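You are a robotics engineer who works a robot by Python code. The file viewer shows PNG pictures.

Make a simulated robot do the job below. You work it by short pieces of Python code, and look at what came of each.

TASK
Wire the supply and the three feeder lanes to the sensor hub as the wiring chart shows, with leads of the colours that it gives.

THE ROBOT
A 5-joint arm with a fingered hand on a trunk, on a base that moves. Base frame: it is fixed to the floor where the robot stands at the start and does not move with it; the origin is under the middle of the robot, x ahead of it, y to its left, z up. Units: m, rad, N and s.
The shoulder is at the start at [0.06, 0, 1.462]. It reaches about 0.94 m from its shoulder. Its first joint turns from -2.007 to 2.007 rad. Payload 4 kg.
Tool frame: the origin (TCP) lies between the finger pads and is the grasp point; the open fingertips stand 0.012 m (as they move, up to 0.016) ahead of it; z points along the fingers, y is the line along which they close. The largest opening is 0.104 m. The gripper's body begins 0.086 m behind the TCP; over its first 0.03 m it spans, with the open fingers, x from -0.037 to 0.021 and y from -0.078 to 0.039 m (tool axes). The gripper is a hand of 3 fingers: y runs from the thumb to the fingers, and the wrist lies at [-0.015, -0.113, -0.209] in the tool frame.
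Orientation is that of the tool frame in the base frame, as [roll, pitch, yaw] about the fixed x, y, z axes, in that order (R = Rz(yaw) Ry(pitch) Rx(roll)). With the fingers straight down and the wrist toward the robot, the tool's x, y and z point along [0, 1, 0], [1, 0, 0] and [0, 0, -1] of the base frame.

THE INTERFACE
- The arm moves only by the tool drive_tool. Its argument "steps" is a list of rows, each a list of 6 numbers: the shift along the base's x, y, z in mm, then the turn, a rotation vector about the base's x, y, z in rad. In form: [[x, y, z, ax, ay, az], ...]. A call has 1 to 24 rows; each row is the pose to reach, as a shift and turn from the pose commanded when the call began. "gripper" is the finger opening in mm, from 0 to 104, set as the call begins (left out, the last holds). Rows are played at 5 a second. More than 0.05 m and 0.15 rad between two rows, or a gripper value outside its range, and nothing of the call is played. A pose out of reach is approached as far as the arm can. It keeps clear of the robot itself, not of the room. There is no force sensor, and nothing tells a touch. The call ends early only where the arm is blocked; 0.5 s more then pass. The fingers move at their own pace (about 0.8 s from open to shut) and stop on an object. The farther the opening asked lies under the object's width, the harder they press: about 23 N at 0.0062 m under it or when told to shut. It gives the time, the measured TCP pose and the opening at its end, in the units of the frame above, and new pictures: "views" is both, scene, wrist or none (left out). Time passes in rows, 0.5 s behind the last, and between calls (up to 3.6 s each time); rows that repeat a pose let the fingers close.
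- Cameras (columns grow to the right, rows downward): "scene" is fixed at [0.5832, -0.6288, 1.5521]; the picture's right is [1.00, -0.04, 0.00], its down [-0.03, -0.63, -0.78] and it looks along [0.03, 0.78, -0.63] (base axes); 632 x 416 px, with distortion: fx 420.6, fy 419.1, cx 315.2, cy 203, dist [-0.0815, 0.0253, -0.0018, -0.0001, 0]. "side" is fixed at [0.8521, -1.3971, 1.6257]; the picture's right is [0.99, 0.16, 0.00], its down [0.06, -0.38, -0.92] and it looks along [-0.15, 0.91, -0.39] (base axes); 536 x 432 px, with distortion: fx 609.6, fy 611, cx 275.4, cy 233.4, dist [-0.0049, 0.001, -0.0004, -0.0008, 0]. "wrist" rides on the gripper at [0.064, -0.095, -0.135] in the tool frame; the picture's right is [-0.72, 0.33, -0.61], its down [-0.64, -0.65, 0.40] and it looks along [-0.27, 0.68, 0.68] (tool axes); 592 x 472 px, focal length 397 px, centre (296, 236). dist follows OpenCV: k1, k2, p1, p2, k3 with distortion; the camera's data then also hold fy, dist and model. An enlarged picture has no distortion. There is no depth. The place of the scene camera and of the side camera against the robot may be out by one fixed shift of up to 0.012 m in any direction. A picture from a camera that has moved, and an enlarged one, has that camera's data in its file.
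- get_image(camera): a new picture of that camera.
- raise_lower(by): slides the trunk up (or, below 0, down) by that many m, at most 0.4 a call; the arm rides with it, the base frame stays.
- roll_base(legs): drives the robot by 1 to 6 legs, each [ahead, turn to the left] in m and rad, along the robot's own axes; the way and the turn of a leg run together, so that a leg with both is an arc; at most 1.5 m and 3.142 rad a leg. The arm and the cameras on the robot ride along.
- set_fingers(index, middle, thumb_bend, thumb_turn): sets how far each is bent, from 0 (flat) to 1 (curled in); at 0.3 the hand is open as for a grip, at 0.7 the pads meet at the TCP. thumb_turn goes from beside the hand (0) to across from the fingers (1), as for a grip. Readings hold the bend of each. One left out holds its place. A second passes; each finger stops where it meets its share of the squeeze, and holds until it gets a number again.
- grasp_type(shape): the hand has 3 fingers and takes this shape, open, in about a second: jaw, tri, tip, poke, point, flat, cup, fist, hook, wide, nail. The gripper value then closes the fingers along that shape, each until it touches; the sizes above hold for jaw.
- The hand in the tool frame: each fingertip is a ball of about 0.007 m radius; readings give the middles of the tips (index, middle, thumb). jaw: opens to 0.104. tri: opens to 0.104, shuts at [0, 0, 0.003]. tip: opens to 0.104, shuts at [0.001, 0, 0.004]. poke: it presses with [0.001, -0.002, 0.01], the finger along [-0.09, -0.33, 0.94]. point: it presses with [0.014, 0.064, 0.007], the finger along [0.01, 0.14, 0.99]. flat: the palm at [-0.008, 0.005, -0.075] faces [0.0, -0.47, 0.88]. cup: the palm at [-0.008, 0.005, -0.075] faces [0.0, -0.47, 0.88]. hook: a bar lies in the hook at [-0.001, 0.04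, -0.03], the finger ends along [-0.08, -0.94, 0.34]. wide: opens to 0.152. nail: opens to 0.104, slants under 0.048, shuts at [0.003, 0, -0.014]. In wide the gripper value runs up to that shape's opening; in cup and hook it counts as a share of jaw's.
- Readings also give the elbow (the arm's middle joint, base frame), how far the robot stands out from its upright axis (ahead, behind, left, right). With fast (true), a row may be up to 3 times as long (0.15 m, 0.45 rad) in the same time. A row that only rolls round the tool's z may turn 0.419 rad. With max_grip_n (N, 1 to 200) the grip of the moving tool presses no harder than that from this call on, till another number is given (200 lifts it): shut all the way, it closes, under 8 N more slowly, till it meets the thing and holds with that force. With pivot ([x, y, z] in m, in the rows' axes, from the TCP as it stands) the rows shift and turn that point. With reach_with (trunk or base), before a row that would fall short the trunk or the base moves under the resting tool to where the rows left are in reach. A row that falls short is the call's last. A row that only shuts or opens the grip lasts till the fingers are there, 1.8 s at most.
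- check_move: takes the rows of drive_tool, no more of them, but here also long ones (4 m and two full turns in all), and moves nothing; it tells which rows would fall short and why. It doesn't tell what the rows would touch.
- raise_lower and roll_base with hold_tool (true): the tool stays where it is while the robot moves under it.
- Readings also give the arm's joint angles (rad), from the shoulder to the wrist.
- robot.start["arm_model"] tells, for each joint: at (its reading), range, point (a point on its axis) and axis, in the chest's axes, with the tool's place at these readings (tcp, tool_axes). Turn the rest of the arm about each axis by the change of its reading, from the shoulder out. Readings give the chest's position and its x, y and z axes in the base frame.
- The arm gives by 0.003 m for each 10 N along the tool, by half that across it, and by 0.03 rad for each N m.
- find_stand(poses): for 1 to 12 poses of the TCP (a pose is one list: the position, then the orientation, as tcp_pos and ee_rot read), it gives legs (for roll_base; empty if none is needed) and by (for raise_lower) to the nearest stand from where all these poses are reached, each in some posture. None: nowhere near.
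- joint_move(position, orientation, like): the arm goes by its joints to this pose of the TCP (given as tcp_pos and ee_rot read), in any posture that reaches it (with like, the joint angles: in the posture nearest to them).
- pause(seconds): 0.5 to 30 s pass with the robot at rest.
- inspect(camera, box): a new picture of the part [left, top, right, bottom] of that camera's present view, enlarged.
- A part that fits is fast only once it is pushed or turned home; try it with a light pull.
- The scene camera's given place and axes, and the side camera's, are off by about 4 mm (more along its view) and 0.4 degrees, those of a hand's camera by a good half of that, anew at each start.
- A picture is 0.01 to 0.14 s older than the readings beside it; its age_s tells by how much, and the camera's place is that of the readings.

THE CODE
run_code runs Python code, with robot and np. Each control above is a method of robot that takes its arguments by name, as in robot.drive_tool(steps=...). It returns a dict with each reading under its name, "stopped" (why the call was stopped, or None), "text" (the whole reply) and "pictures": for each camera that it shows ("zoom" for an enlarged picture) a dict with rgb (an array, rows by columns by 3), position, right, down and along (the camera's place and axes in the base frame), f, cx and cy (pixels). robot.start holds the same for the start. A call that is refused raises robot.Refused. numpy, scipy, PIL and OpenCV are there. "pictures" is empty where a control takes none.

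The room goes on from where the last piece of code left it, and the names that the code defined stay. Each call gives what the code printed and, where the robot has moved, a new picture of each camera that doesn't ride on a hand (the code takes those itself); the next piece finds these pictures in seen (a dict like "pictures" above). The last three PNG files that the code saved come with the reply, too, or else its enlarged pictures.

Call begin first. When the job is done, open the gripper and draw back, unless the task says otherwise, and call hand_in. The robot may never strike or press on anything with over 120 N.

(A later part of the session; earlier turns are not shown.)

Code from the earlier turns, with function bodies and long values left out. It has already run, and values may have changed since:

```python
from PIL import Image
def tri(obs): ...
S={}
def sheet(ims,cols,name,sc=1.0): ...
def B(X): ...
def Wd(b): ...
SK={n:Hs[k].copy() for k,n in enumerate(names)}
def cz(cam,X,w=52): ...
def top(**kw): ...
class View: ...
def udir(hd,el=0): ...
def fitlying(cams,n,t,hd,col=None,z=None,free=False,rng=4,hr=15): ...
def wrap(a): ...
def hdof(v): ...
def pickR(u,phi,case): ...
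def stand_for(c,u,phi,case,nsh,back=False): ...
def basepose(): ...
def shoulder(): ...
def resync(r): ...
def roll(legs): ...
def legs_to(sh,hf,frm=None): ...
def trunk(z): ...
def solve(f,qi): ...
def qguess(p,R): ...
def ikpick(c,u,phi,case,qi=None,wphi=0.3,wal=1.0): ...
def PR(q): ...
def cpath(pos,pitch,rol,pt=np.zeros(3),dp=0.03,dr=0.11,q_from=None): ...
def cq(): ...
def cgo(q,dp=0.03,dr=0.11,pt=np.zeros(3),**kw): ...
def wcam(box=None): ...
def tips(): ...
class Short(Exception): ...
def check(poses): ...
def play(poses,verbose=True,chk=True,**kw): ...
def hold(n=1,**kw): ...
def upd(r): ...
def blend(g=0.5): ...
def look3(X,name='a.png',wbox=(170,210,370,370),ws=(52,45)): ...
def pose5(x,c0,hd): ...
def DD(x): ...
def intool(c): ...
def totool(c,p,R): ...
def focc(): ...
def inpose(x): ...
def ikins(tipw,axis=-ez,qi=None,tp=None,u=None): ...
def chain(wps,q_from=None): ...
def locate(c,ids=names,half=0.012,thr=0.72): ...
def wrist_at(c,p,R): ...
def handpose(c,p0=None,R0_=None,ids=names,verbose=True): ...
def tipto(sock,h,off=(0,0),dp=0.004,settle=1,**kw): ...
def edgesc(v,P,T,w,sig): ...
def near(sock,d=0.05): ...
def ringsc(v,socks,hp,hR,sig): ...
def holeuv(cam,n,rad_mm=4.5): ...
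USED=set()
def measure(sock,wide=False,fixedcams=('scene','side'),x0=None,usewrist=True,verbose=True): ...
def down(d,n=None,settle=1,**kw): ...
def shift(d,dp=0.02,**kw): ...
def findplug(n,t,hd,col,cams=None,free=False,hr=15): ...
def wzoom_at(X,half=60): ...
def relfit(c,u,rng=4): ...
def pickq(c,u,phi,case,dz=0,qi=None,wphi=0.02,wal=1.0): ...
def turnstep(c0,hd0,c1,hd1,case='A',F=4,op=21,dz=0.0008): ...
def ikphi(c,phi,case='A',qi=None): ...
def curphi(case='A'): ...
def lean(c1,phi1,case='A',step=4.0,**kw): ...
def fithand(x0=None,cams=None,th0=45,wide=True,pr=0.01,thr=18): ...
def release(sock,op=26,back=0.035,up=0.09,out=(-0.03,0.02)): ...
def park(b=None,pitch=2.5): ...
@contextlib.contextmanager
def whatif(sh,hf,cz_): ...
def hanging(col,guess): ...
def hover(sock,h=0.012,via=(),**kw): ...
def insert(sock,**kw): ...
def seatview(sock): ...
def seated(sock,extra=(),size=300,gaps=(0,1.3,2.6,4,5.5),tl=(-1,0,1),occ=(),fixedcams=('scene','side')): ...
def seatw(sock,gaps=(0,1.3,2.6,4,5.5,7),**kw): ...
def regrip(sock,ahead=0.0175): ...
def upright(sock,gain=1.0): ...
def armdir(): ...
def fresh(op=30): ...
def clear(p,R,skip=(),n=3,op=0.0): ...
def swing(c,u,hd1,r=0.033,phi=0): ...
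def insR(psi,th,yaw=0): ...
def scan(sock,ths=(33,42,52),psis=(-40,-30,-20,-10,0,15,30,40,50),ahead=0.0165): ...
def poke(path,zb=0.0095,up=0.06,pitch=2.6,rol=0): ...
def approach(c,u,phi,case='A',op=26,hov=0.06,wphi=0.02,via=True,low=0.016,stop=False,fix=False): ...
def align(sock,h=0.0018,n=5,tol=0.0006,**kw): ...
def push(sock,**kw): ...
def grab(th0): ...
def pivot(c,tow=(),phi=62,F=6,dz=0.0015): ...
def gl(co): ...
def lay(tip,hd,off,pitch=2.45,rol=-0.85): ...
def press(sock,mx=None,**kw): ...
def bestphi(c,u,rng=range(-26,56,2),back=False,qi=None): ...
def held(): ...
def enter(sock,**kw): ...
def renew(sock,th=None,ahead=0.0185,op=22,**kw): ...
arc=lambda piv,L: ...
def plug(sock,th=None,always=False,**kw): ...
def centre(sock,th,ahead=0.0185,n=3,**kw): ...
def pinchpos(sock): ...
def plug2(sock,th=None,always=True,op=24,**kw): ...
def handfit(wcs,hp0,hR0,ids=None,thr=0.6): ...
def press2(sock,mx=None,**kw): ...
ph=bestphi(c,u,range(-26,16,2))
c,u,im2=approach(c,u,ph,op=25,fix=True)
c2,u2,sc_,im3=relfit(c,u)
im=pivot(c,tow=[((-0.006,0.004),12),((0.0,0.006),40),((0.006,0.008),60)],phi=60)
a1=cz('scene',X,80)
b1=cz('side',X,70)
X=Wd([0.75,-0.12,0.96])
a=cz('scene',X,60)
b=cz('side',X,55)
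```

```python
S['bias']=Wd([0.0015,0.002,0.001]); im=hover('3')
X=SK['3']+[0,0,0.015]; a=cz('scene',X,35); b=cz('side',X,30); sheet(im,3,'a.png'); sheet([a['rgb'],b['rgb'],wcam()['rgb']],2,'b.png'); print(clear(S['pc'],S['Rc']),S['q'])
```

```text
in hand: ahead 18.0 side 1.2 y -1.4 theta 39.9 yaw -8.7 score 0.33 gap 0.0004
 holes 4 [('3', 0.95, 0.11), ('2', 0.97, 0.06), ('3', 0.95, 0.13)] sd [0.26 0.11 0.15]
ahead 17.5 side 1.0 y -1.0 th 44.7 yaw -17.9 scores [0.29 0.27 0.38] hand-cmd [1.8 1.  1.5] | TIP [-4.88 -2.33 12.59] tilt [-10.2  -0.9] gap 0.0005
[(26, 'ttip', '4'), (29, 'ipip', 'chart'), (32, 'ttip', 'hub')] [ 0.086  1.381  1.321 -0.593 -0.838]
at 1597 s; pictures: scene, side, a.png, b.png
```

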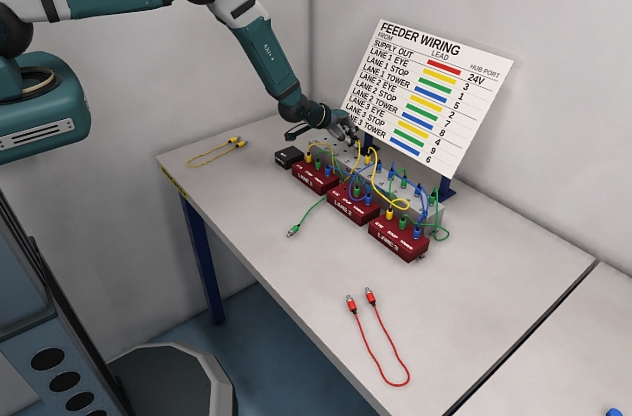

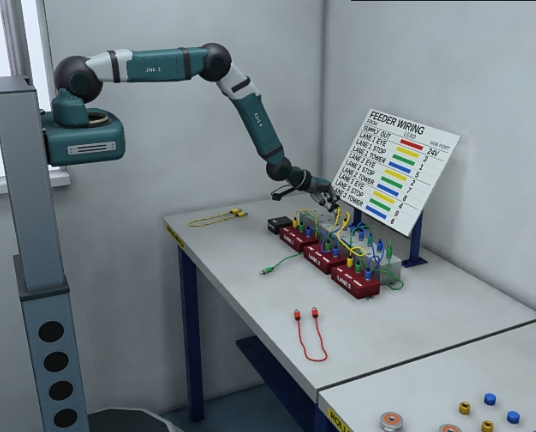

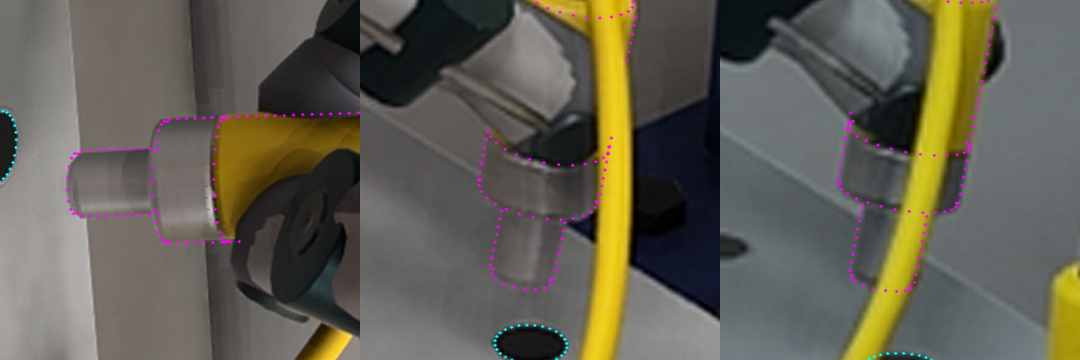

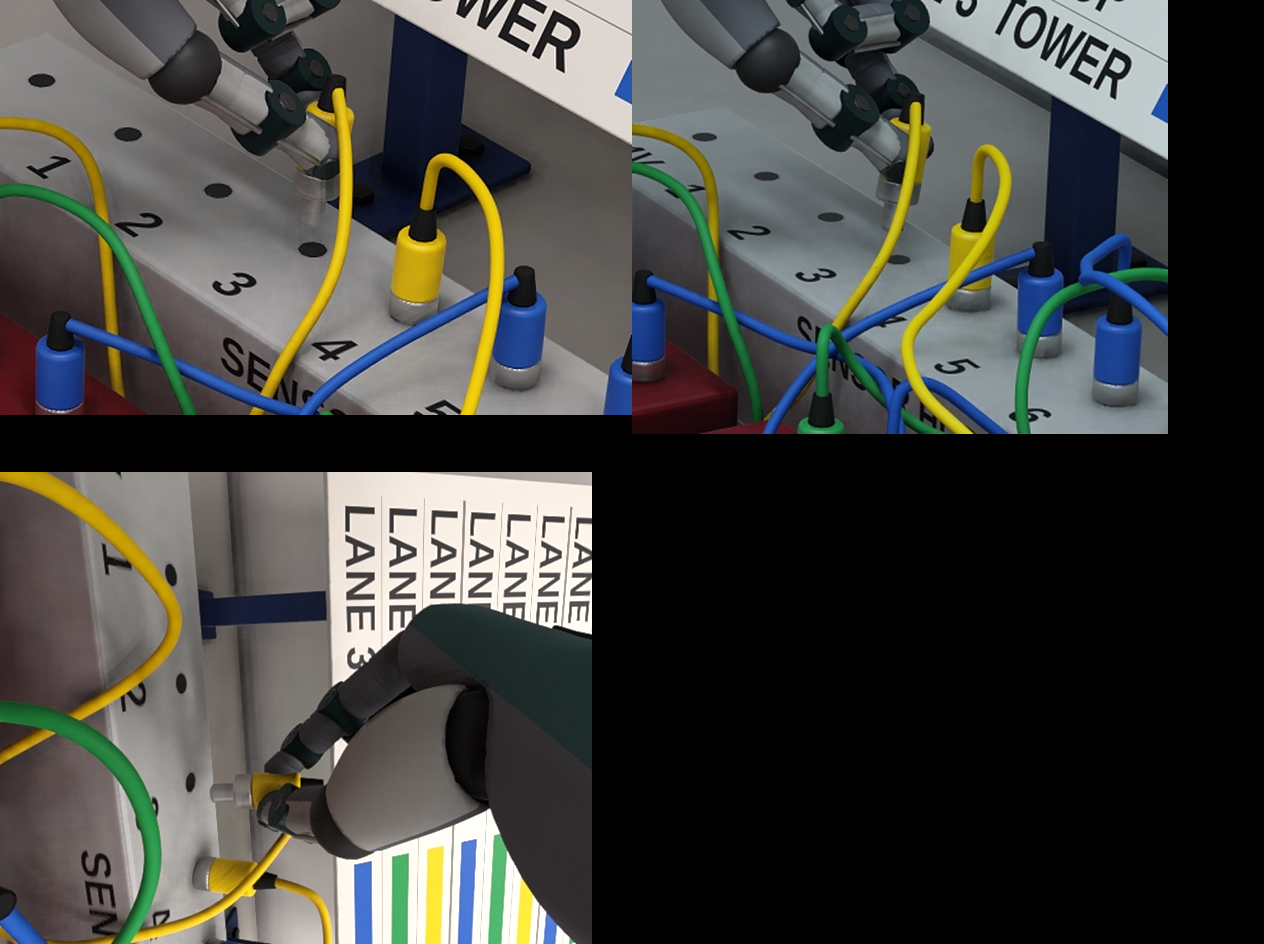

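```python
def held():
    t_=tips(); return S['gap']<0.0145 and t_[0,1]-t_[2,1]>0.012
print(np.round(tips()*1000,1))
ok,im=plug2('3',th=45); sheet(im,3,'a.png',0.85)
```

```text
[[  3.3   6.7   5.1]
 [ -8.8  -2.1 -58.6]
 [ -2.9 -10.4   3.3]]
 holes 3 [('3', 0.78, 0.12), ('3', 0.76, 0.14)] sd [0.27 0.1  0.11]
ahead 17.4 side 0.7 y -0.5 th 44.1 yaw -18.6 scores [0.24 0.38 0.36] hand-cmd [0.6 1.7 1.8] | TIP [-0.77  0.25  2.32] tilt [-0.5 -0.7] gap 0.0005
 holes 3 [('3', 0.81, 0.16), ('3', 0.75, 0.13)] sd [0.27 0.1  0.11]
ahead 17.4 side 0.7 y -1.2 th 44.4 yaw -17.1 scores [0.2  0.38 0.36] hand-cmd [1.  0.9 1.8] | TIP [-0.03 -0.29  1.67] tilt [1.2 1.1] gap 0.0005
3 collar gap mm 9.10 tilt -1.6 0.2 off 0.1 -0.1 score 0.26
 holes 1 hand-cmd [1.7 1.9 1.7] tips [[0.3, 7.1, 5.0], [-4.2, -10.5, 3.1]]
3 collar gap mm 6.47 tilt -1.9 -2.8 off 0.1 0.2 score 0.28
 holes 1 hand-cmd [3.2 3.  2.7] tips [[1.5, 6.9, 5.0], [-4.4, -8.4, 2.3]]
3 collar gap mm 6.59 tilt -0.6 0.8 off 0.1 0.1 score 0.33
 holes 1 hand-cmd [2.4 2.  1.5] tips [[-0.6, 19.7, 4.0], [-0.9, -20.6, 2.6]]
  centre err [-0.4 -1.6  3. ]
3 collar gap mm 6.73 tilt -0.3 0.6 off -0.0 -0.4 score 0.37
 holes 3 hand-cmd [0.2 2.5 1.7] tips [[-0.6, 19.7, 4.0], [-0.9, -20.6, 2.6]]
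  centre err [ 1.9 -0.8 -0.1]
3 collar gap mm 6.84 tilt -0.6 0.7 off -0.1 -0.3 score 0.35
 holes 3 hand-cmd [0.4 2.2 0.8] tips [[-0.6, 19.7, 4.0], [-0.9, -20.6, 2.6]]
3 collar gap mm 6.52 tilt -0.1 -1.6 off -0.1 -0.1 score 0.30
 holes 3 hand-cmd [0.6 2.9 0.6] tips [[1.9, 11.0, 4.9], [0.2, -11.7, 0.8]]
in hand: ahead 17.8 side 0.1 y -0.9 theta 42.3 yaw -0.5 score 0.33 gap 0.0107
  pinch-socket by holes [ 0.2  0.5 24.5] by plug [ 0.6  0.4 24.5] sep 22.7
3 collar gap mm 6.10 tilt -2.3 -0.4 off 0.1 -0.2 score 0.28
 holes 3 hand-cmd [2.5 2.7 3.9] tips [[1.9, 11.0, 4.9], [-2.0, -11.1, 1.7]]
in hand: ahead 17.3 side 1.1 y -1.2 theta 44.1 yaw -1.3 score 0.31 gap 0.0106
  pinch-socket by holes [ 2.  -0.3 23.5] by plug [ 2.1 -0.4 23.4] sep 22.1
3 collar gap mm 4.80 tilt -0.3 -2.4 off -0.1 -0.1 score 0.29
 holes 3 hand-cmd [2.9 3.4 6.4] tips [[1.9, 11.0, 4.9], [-2.0, -11.1, 1.7]]
in hand: ahead 16.2 side 0.6 y -0.9 theta 37.8 yaw 1.7 score 0.29 gap 0.0106
  pinch-socket by holes [ 0.6  0.7 21.6] by plug [ 0.5  0.6 21. ] sep 22.1
3 collar gap mm 0.23 tilt -0.2 -1.8 off -0.1 -0.1 score 0.24
 holes 3 hand-cmd [3.7 3.4 6.4] tips [[1.9, 11.0, 4.9], [-2.0, -11.1, 1.7]]
lag 6.1 total 13.5
inserted True
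at 1615 s; pictures: scene, side, a.png
```

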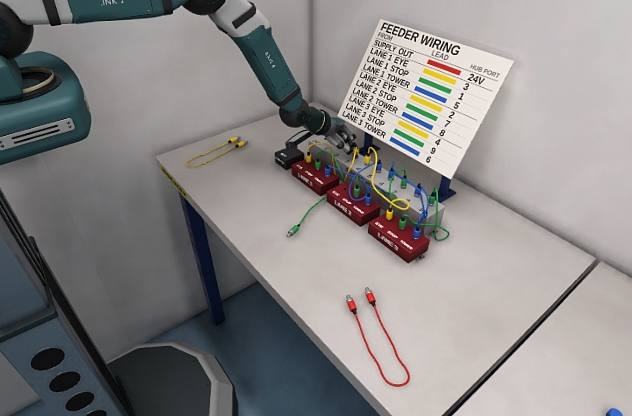

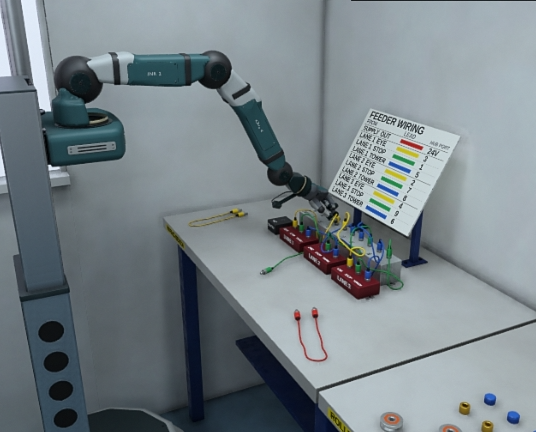

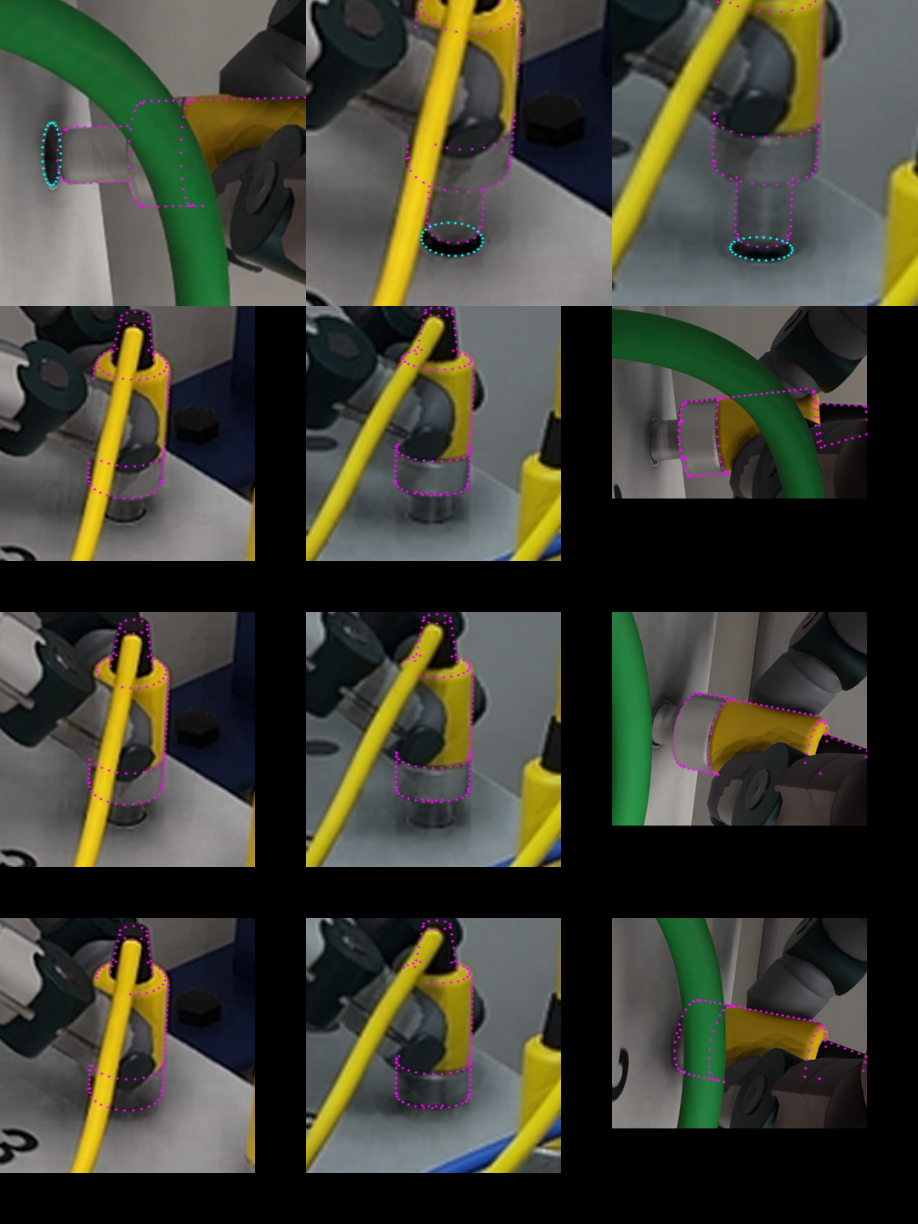

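```python
hold(2,gripper=24); USED.add('3'); im=seatw('3'); zt=S['Rc'][:,2]; shift(-0.035*zt+[0,0,0.004],dp=0.008,verbose=False); shift(Wd([-0.04,0.03,0.10]),verbose=False); im+=seated('3'); S['bias']=np.array([0,0,0.0012])
play(chain([((0.62,0.12,1.08),2.5,-0.2)]),verbose=False)
poke([(0.565,0.217),(0.558,0.17),(0.54,0.10),(0.525,0.05)],zb=0.007,up=0.06); shift(Wd([0.04,-0.08,0.16]))
sheet(im,5,'a.png'); Image.fromarray(top(n0=0.38,n1=0.8,t0=-0.35,t1=0.33,res=0.0007)).save('b.png')
```

```text
3 collar gap mm 0.00 tilt 0.9 -0.7 off -0.1 0.1 score 0.29
 holes 3 hand-cmd [1.7 1.8 1.2] tips [[-0.5, 18.8, 4.1], [0.5, -20.5, 1.2]]
3 collar gap mm -0.33 tilt -1.0 -3.0 off -0.1 0.0 score 0.42
t 1637.8 pB [ 0.5606 -0.0285  1.0922] err mm [-0.2  1.7  1.1] rot [ 0.002 -0.005  0.004] q [-0.033  0.646  2.253 -0.305  0.   ] gap 0.0 cz 1.3988
at 1638 s; pictures: scene, side, a.png, b.png
```

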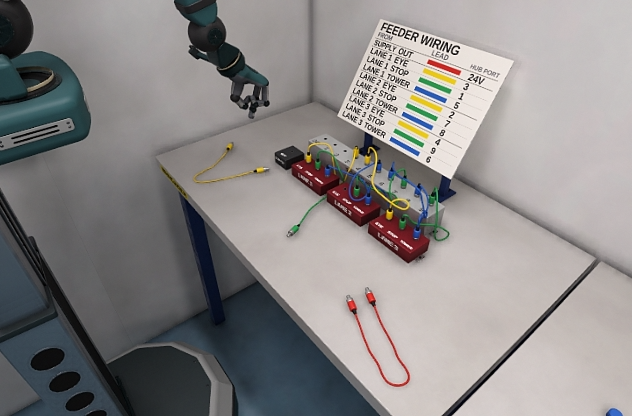

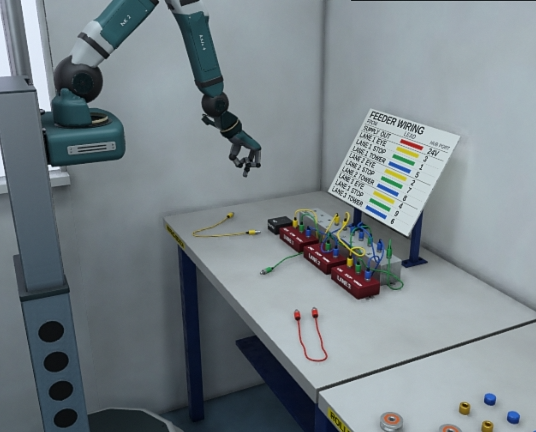

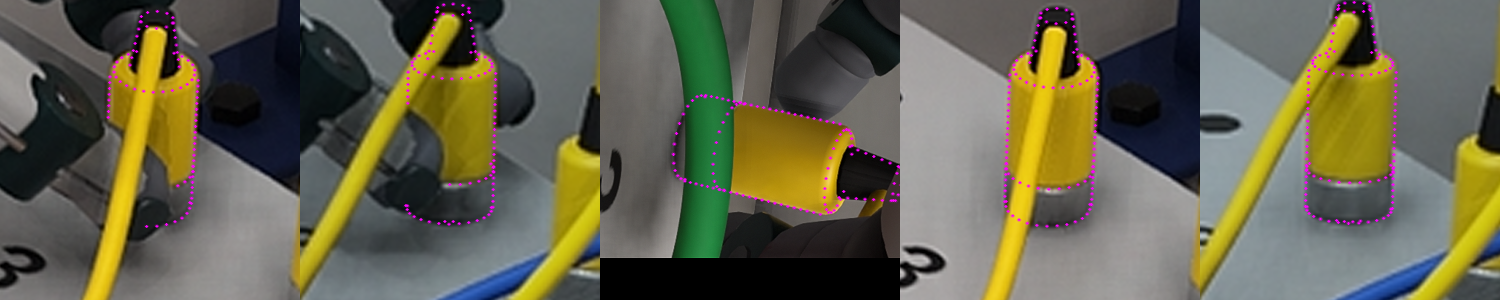

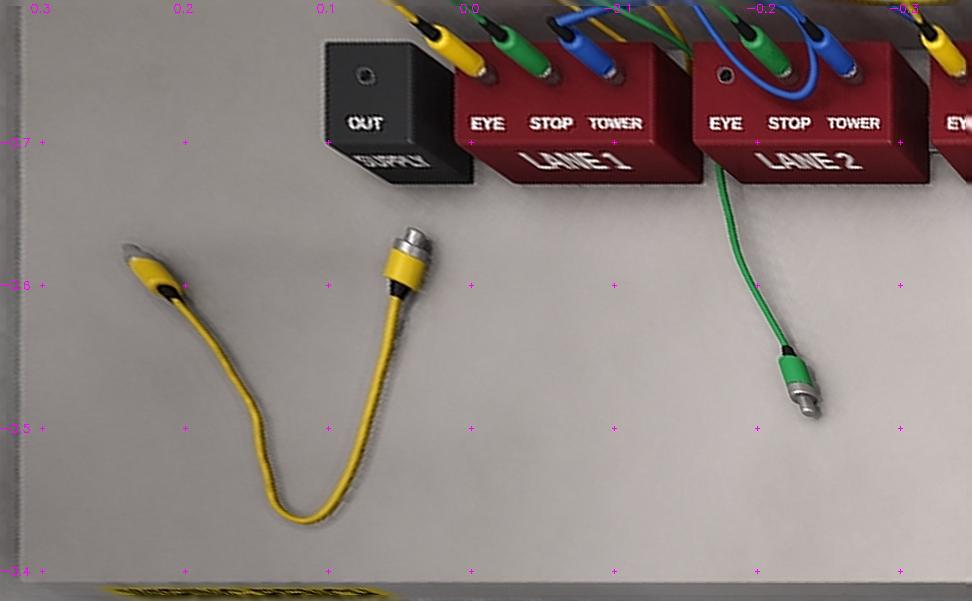

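```python
trunk(1.47)
try: poke([(0.465,0.118),(0.462,0.07),(0.462,0.0)],zb=0.007,up=0.06,pitch=2.72)
except Short as e: print(e)
shift(Wd([0.08,-0.08,0.16]))
Image.fromarray(top(n0=0.38,n1=0.8,t0=-0.35,t1=0.33,res=0.0007)).save('b.png')
```

```text
t 1652.4 pB [ 0.5433 -0.0763  1.0909] err mm [0.1 2.1 0.9] rot [-0.001 -0.001  0.002] q [ 0.079  0.853  2.15  -0.286  0.002] gap 0.0 cz 1.4705
at 1652 s; pictures: scene, side, b.png
```

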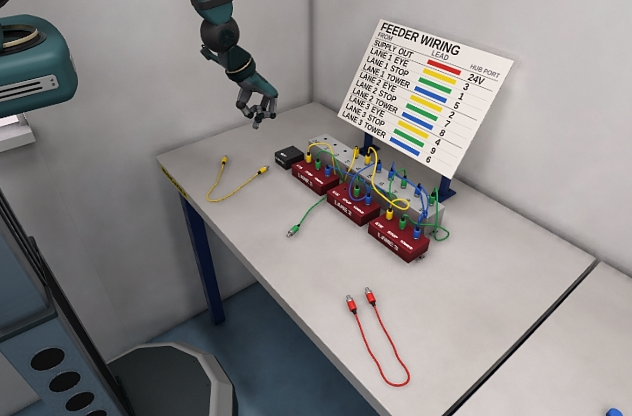

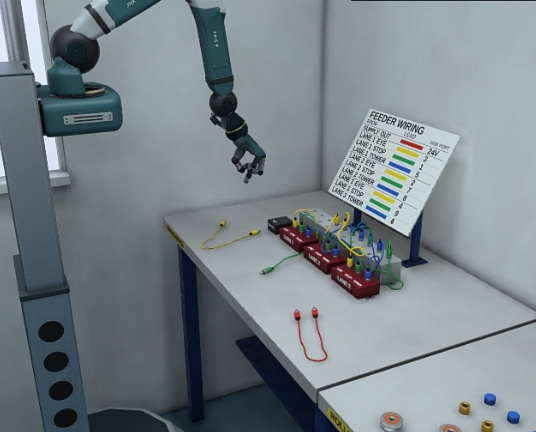

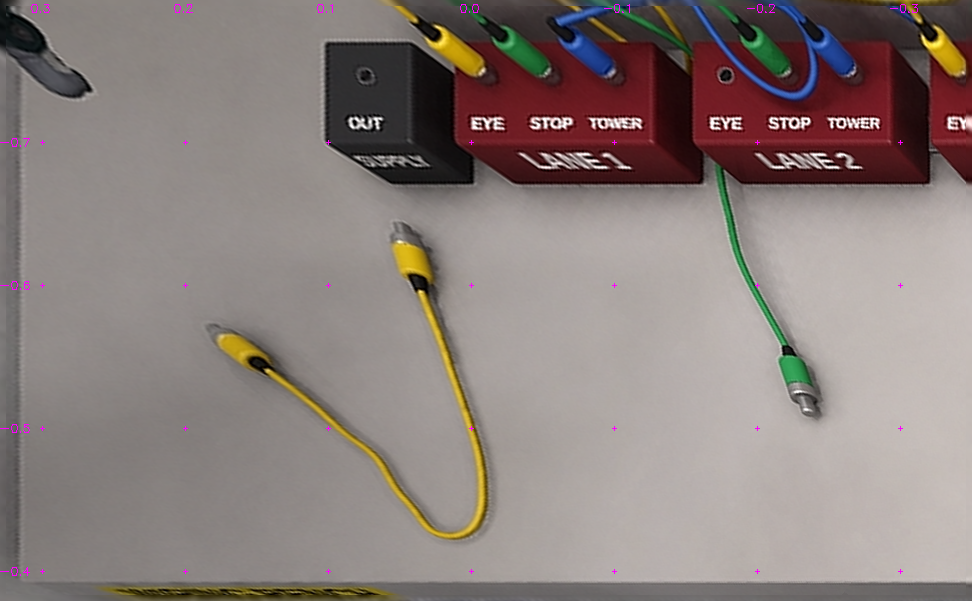

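```python
fresh(26); c,u,im=findplug(0.553,0.162,58,'y')
play(chain([((0.58,0.10,1.06),2.3,0.6)]),verbose=False)
c,u,im2=approach(c,u,54,op=26,fix=True); im3=grab(36)
a=cz('scene',c,50); b=cz('side',c,45); sheet([a['rgb'],b['rgb'],im2]+im3,2,'a.png')
```

```text
plug centre [0.5533 0.1595 0.868 ] hd 51.4 el 0.0 score 0.44
{'mis': 12.0}
 wrist sees offset [ 1.3 -1.7  1. ] score 0.36
{'mis': 10.8} gap 0.0238 z err 2.5
grip gap 0.0073 [[0.8, 9.9, 4.1], [2.0, -11.9, 3.8]]
in hand: ahead 16.2 side -0.1 y -1.0 theta 35.3 yaw 3.3 score 0.38 gap 0.0073
at 1664 s; pictures: scene, side, a.png
```

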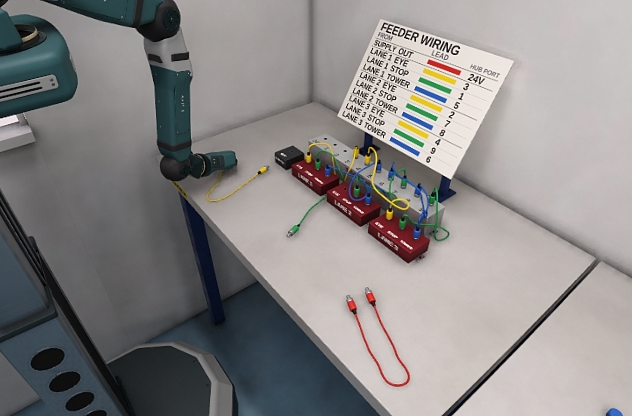

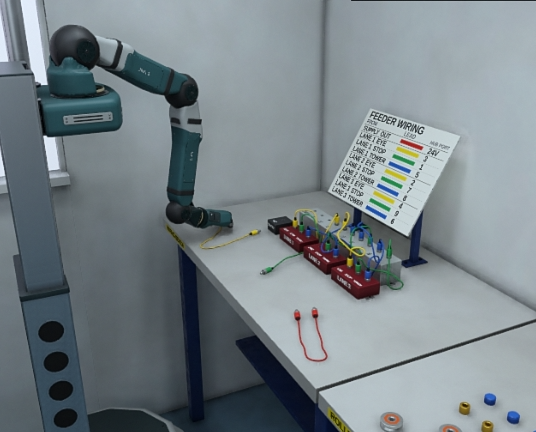

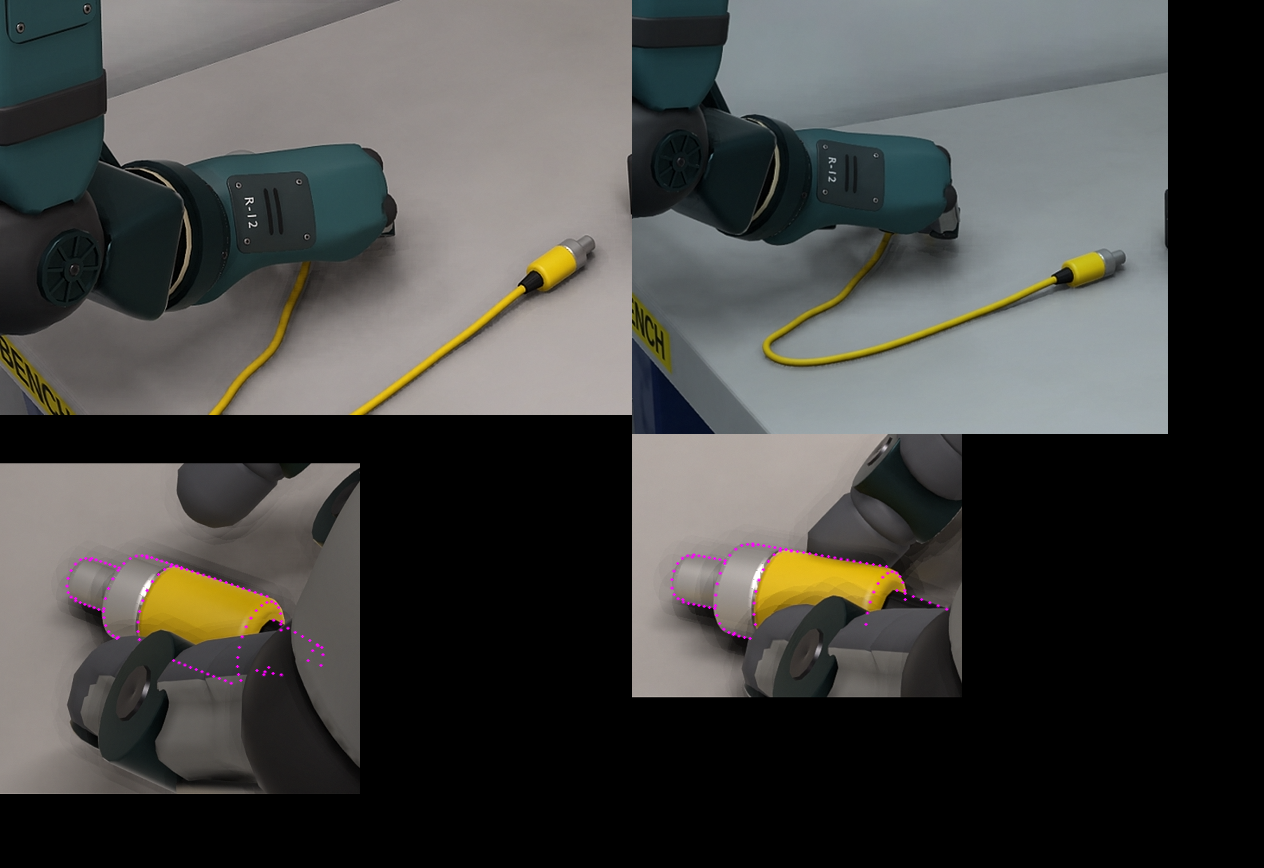

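```python
shift([0,0,0.03],verbose=False)
play(chain([((0.56,0.10,0.99),2.2,0.6),((0.57,-0.03,1.02),2.35,-0.1),((0.585,-0.18,1.01),2.4,-0.7),((0.595,-0.32,1.0),2.4,-0.85,0.012)]))
im=fithand(S['hx'],thr=12); X=Wd([0.6,-0.15,0.9]); a=cz('scene',X,90); b=cz('side',X,80); sheet([a['rgb'],b['rgb']]+im,2,'a.png')
```

```text
t 1672.0 pB [ 0.5958 -0.321   0.9977] err mm [ 0.8 -1.  -2.3] rot [-0.003 -0.     0.002] q [ 0.459  1.253  1.754 -0.606 -0.852] gap 0.0057 cz 1.4693
in hand: ahead 16.9 side -0.4 y -1.6 theta 36.5 yaw 1.4 score 0.40 gap 0.0057
at 1672 s; pictures: scene, side, a.png
```

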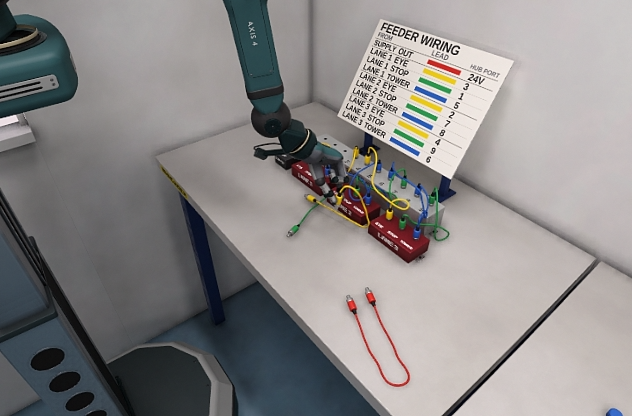

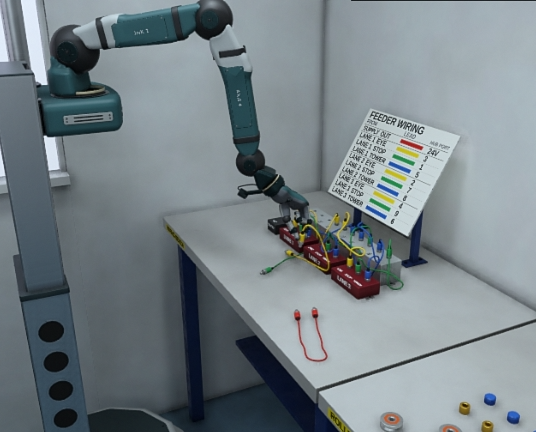

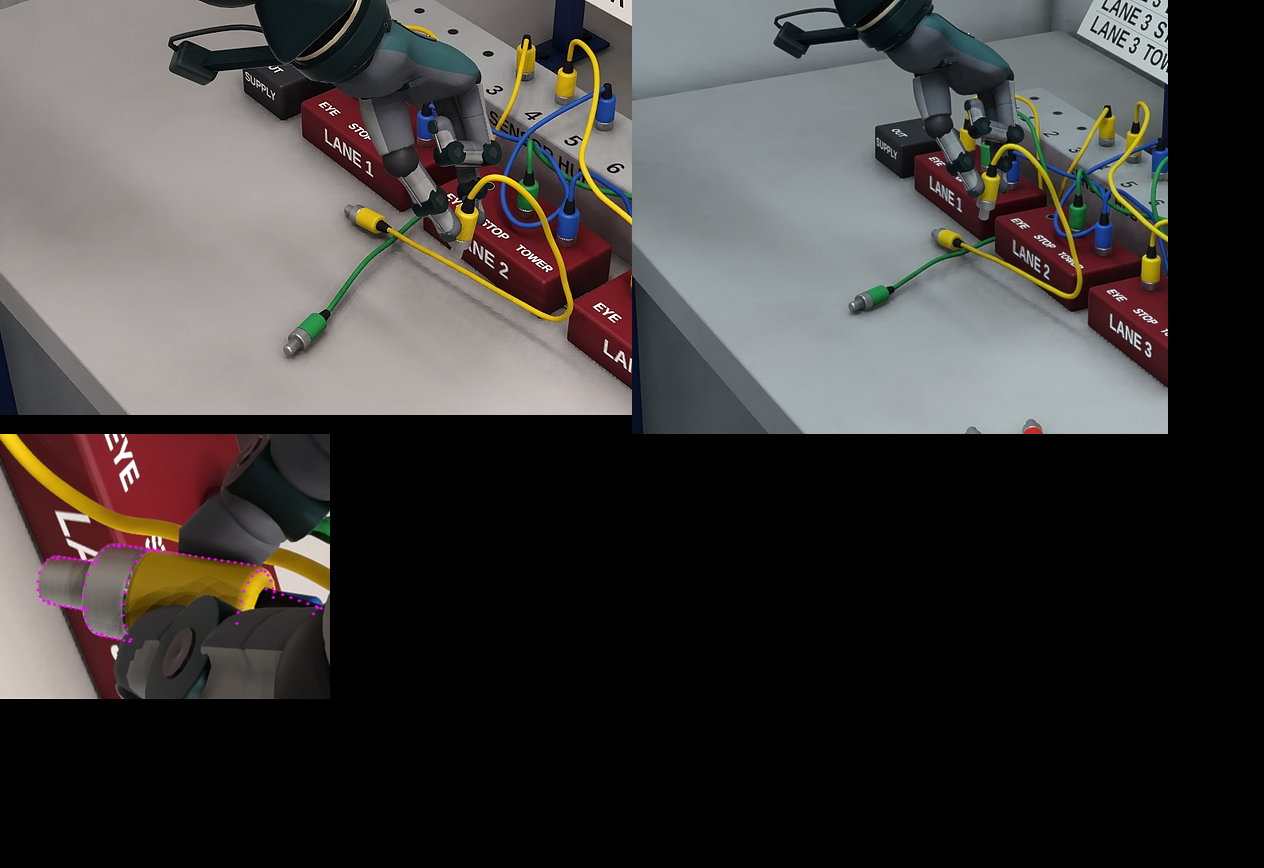

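```python
S['bias']=Wd([0.0015,0.002,0.001])
im=hover('2E',via=[((0.54,-0.22,1.0),2.45,-0.85,0.015),((0.56,-0.16,1.02),2.4,-0.85,0.015),((0.68,-0.19,1.02),2.3,-0.85,0.015)])
X=Wd([0.67,-0.19,0.92]); a=cz('scene',X,60); b=cz('side',X,55); sheet(im,3,'a.png'); sheet([a['rgb'],b['rgb']],2,'b.png'); print(clear(S['pc'],S['Rc']),S['q'])
```

```text
in hand: ahead 16.8 side -0.2 y -1.3 theta 37.3 yaw 3.2 score 0.40 gap 0.006
 holes 3 [('2E', 0.69, 0.09), ('2E', 0.74, 0.1)] sd [0.29 0.21 0.26]
ahead 16.8 side -0.9 y -1.4 th 38.7 yaw 3.1 scores [0.31 0.39 0.35] hand-cmd [2.3 0.5 1. ] | TIP [ 0.94 -1.31 12.43] tilt [-0.7  1.1] gap 0.0063
[(26, 'ttip', '2S'), (28, 'idip', 'hub'), (32, 'itip', 'lane')] [ 0.197  1.515  1.344 -0.56  -0.951]
at 1680 s; pictures: scene, side, a.png, b.png
```

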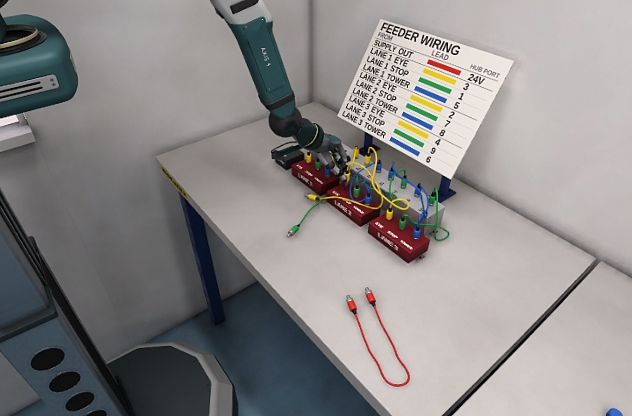

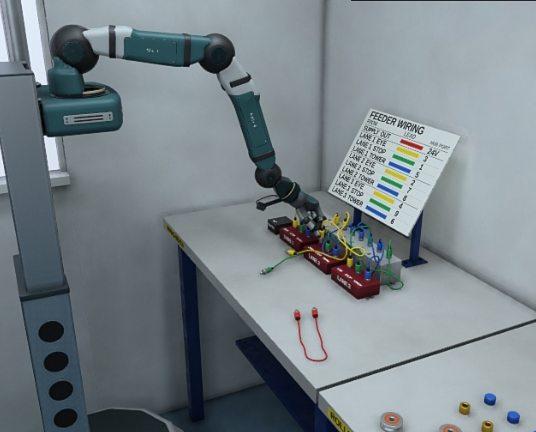

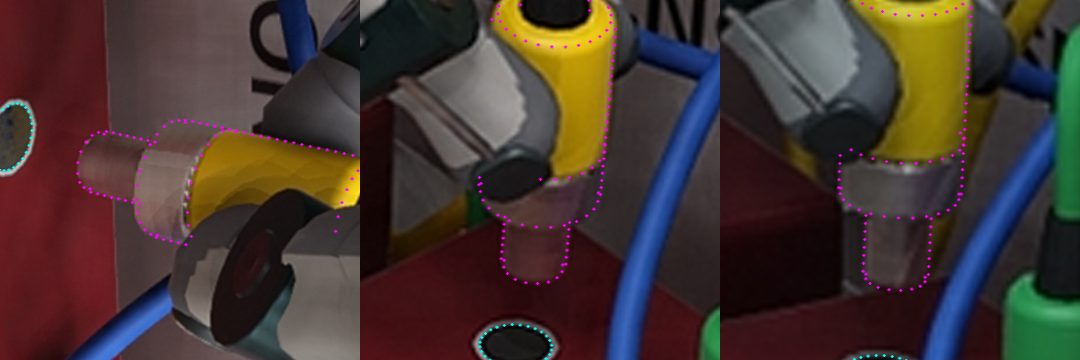

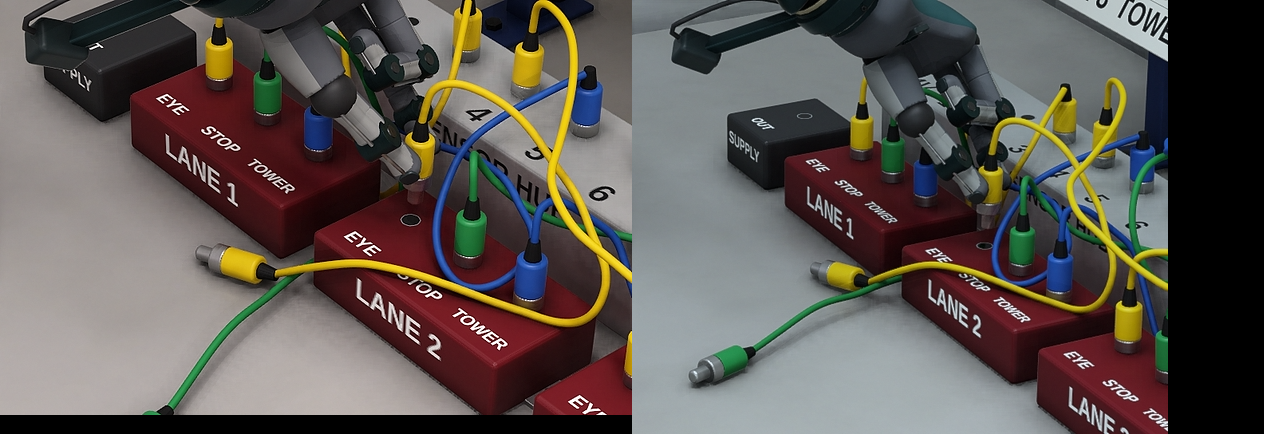

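```python
ok,im=plug2('2E',th=40,op=22); sheet(im,3,'a.png',0.85)
```

```text
holes 2 [('2E', 0.61, 0.02)] sd [0.33 0.21 0.25]
ahead 16.6 side -1.3 y -1.3 th 39.1 yaw 2.1 scores [0.31 0.4  0.36] hand-cmd [1.2 1.5 1. ] | TIP [-1.39  0.67  1.99] tilt [-1.1  0. ] gap 0.0063
 holes 3 [('2E', 0.63, 0.12), ('2E', 0.7, 0.12)] sd [0.31 0.2  0.23]
ahead 16.6 side -1.0 y -1.0 th 38.3 yaw 1.4 scores [0.33 0.37 0.34] hand-cmd [2.1 1.4 0.5] | TIP [ 0.62 -0.28  1.36] tilt [-0.3 -1.2] gap 0.0061
2E collar gap mm 9.26 tilt -0.2 -2.0 off -0.2 -0.1 score 0.29
 holes 1 hand-cmd [1.1 1.7 1.4] tips [[1.5, 9.6, 3.8], [-0.4, -12.0, 2.4]]
2E collar gap mm 6.77 tilt -1.5 -2.1 off -0.2 -0.1 score 0.29
 holes 1 hand-cmd [2.8 1.7 3. ] tips [[1.5, 9.6, 3.8], [-0.4, -12.0, 2.4]]
2E collar gap mm 6.60 tilt -0.7 -1.8 off 0.2 0.3 score 0.35
 holes 1 hand-cmd [1.7 1.1 0.4] tips [[1.1, 18.1, 4.6], [-0.2, -18.8, 2.6]]
  centre err [-0.1  0.6  4.2]
2E collar gap mm 6.36 tilt -0.7 -1.5 off 0.1 0.2 score 0.37
 holes 1 hand-cmd [2.  1.5 1. ] tips [[1.1, 18.1, 4.6], [-0.2, -18.8, 2.6]]
  centre err [-0.5 -0.7 -0.9]
2E collar gap mm 6.36 tilt -0.6 -1.5 off 0.0 0.1 score 0.39
 holes 1 hand-cmd [1.7 1.3 0.7] tips [[1.1, 18.1, 4.6], [-0.2, -18.8, 2.6]]
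2E collar gap mm 6.54 tilt 0.1 -2.0 off -0.1 0.1 score 0.32
 holes 1 hand-cmd [2.  1.4 0.6] tips [[1.0, 11.5, 3.8], [1.1, -11.6, 1.9]]
in hand: ahead 18.5 side -0.7 y -1.4 theta 38.5 yaw -1.4 score 0.34 gap 0.0091
  pinch-socket by holes [ 0.8  1.4 24.9] by plug [ 0.4  1.6 25.1] sep 23.1
2E collar gap mm 6.61 tilt 1.3 -2.5 off -0.1 0.1 score 0.32
 holes 1 hand-cmd [1.8 2.8 1.5] tips [[1.0, 11.5, 3.8], [1.4, -10.9, 2.0]]
in hand: ahead 18.2 side -0.9 y -1.4 theta 37.0 yaw 0.1 score 0.33 gap 0.0091
  pinch-socket by holes [ 0.2  1.6 24.8] by plug [-0.3  1.9 24.9] sep 22.4
2E collar gap mm 5.58 tilt -0.0 -1.1 off -0.3 -0.1 score 0.31
 holes 1 hand-cmd [2.6 3.1 4.2] tips [[1.0, 11.5, 3.8], [-0.2, -11.0, 1.5]]
in hand: ahead 18.3 side -0.6 y -1.1 theta 37.5 yaw -0.1 score 0.33 gap 0.0091
  pinch-socket by holes [ 0.7  0.5 23.3] by plug [-0.1  1.  23.7] sep 22.5
2E collar gap mm 1.12 tilt 0.4 0.1 off -0.0 0.3 score 0.32
 holes 1 hand-cmd [3.1 3.3 4.2] tips [[1.0, 11.5, 3.8], [-0.2, -11.0, 1.5]]
in hand: ahead 17.9 side -0.2 y -1.3 theta 39.6 yaw 0.0 score 0.32 gap 0.0091
  pinch-socket by holes [ 0.7  0.4 18.8] by plug [ 0.3  0.5 18.9] sep 22.5
2E collar gap mm 0.53 tilt 0.3 0.9 off -0.3 -0.2 score 0.31
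 holes 1 hand-cmd [2.8 2.8 5.7] tips [[1.0, 11.5, 3.8], [-0.2, -11.0, 1.5]]
in hand: ahead 17.9 side -0.1 y -1.1 theta 39.7 yaw 1.1 score 0.31 gap 0.0091
  pinch-socket by holes [-0.1 -0.5 18.3] by plug [-0.  -0.4 18.2] sep 22.5
2E collar gap mm 0.44 tilt 0.1 0.5 off -0.1 -0.0 score 0.31
 holes 1 hand-cmd [2.9 3.1 7.1] tips [[1.0, 11.5, 3.8], [-0.2, -11.0, 1.5]]
lag 6.8 total 13.9
inserted True
at 1697 s; pictures: scene, side, a.png
```

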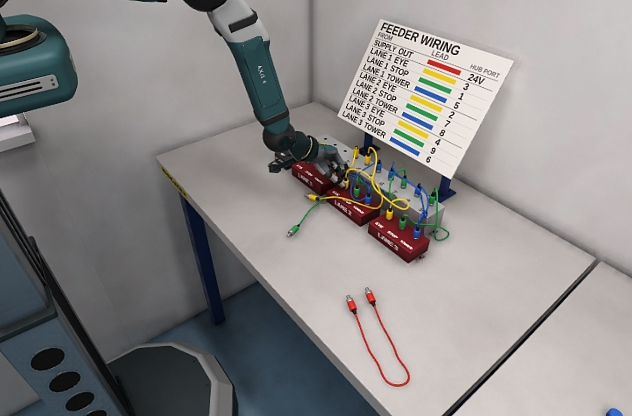

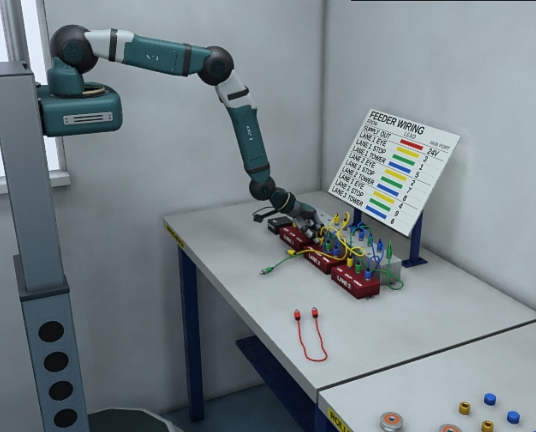

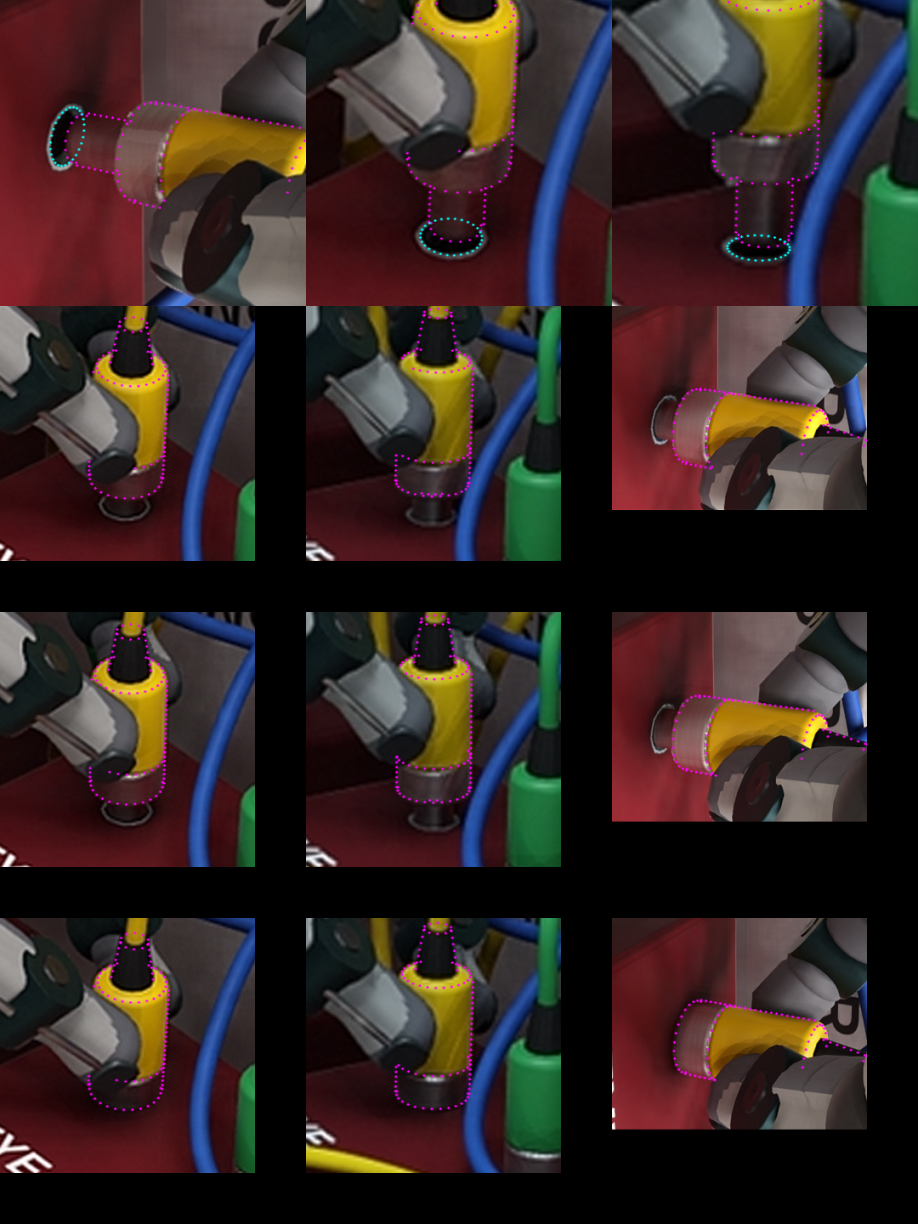

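```python
hold(2,gripper=22); im=seatw('2E'); release('2E',op=22,back=0.03,up=0.11,out=(-0.04,0.03)); S['bias']=np.array([0,0,0.0012])
X=Wd([0.66,-0.18,0.9]); a=cz('scene',X,55); b=cz('side',X,50); sheet([a['rgb'],b['rgb']],2,'b.png')
c,u,im2=findplug(0.635,-0.14,118,'y',free=True,hr=21); sheet(im+im2,5,'a.png')
for sh in [(0.113,-0.047),(0.11,-0.2),(0.11,-0.3),(0.11,-0.4)]:
    with whatif(sh,0,1.42): print(sh,end=' '); bestphi(c,u,range(-26,30,4))
```

```text
2E collar gap mm 0.85 tilt -0.4 0.1 off -0.1 -0.1 score 0.39
 holes 1 hand-cmd [1.5 1.1 0.1] tips [[0.1, 17.4, 3.8], [0.1, -19.6, 1.8]]
plug centre [ 0.6534 -0.1554  0.8699] hd 108.5 el -5.7 score 0.51
(0.113, -0.047) best phi (np.float64(1.5917034494236302), -26, array([ 0.1767,  1.4685,  1.5757, -0.6729, -0.6814]), [(-9, 'ipip', 'lane')])
(0.11, -0.2) best phi (np.float64(1.2293686346035928), -10, array([-0.0742,  1.4384,  1.5574, -0.5199, -0.2853]), [(-8, 'ipip', 'lane')])
(0.11, -0.3) best phi (np.float64(2.2424243040273995), -2, array([-0.2366,  1.4519,  1.4874, -0.4443, -0.0583]), [(-8, 'idip', 'lane')])
(0.11, -0.4) best phi (np.float64(1.4251216999995746), 2, array([-0.3935,  1.4902,  1.3527, -0.3479,  0.0577]), [(-8, 'idip', 'lane')])
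at 1702 s; pictures: scene, side, b.png, a.png
```

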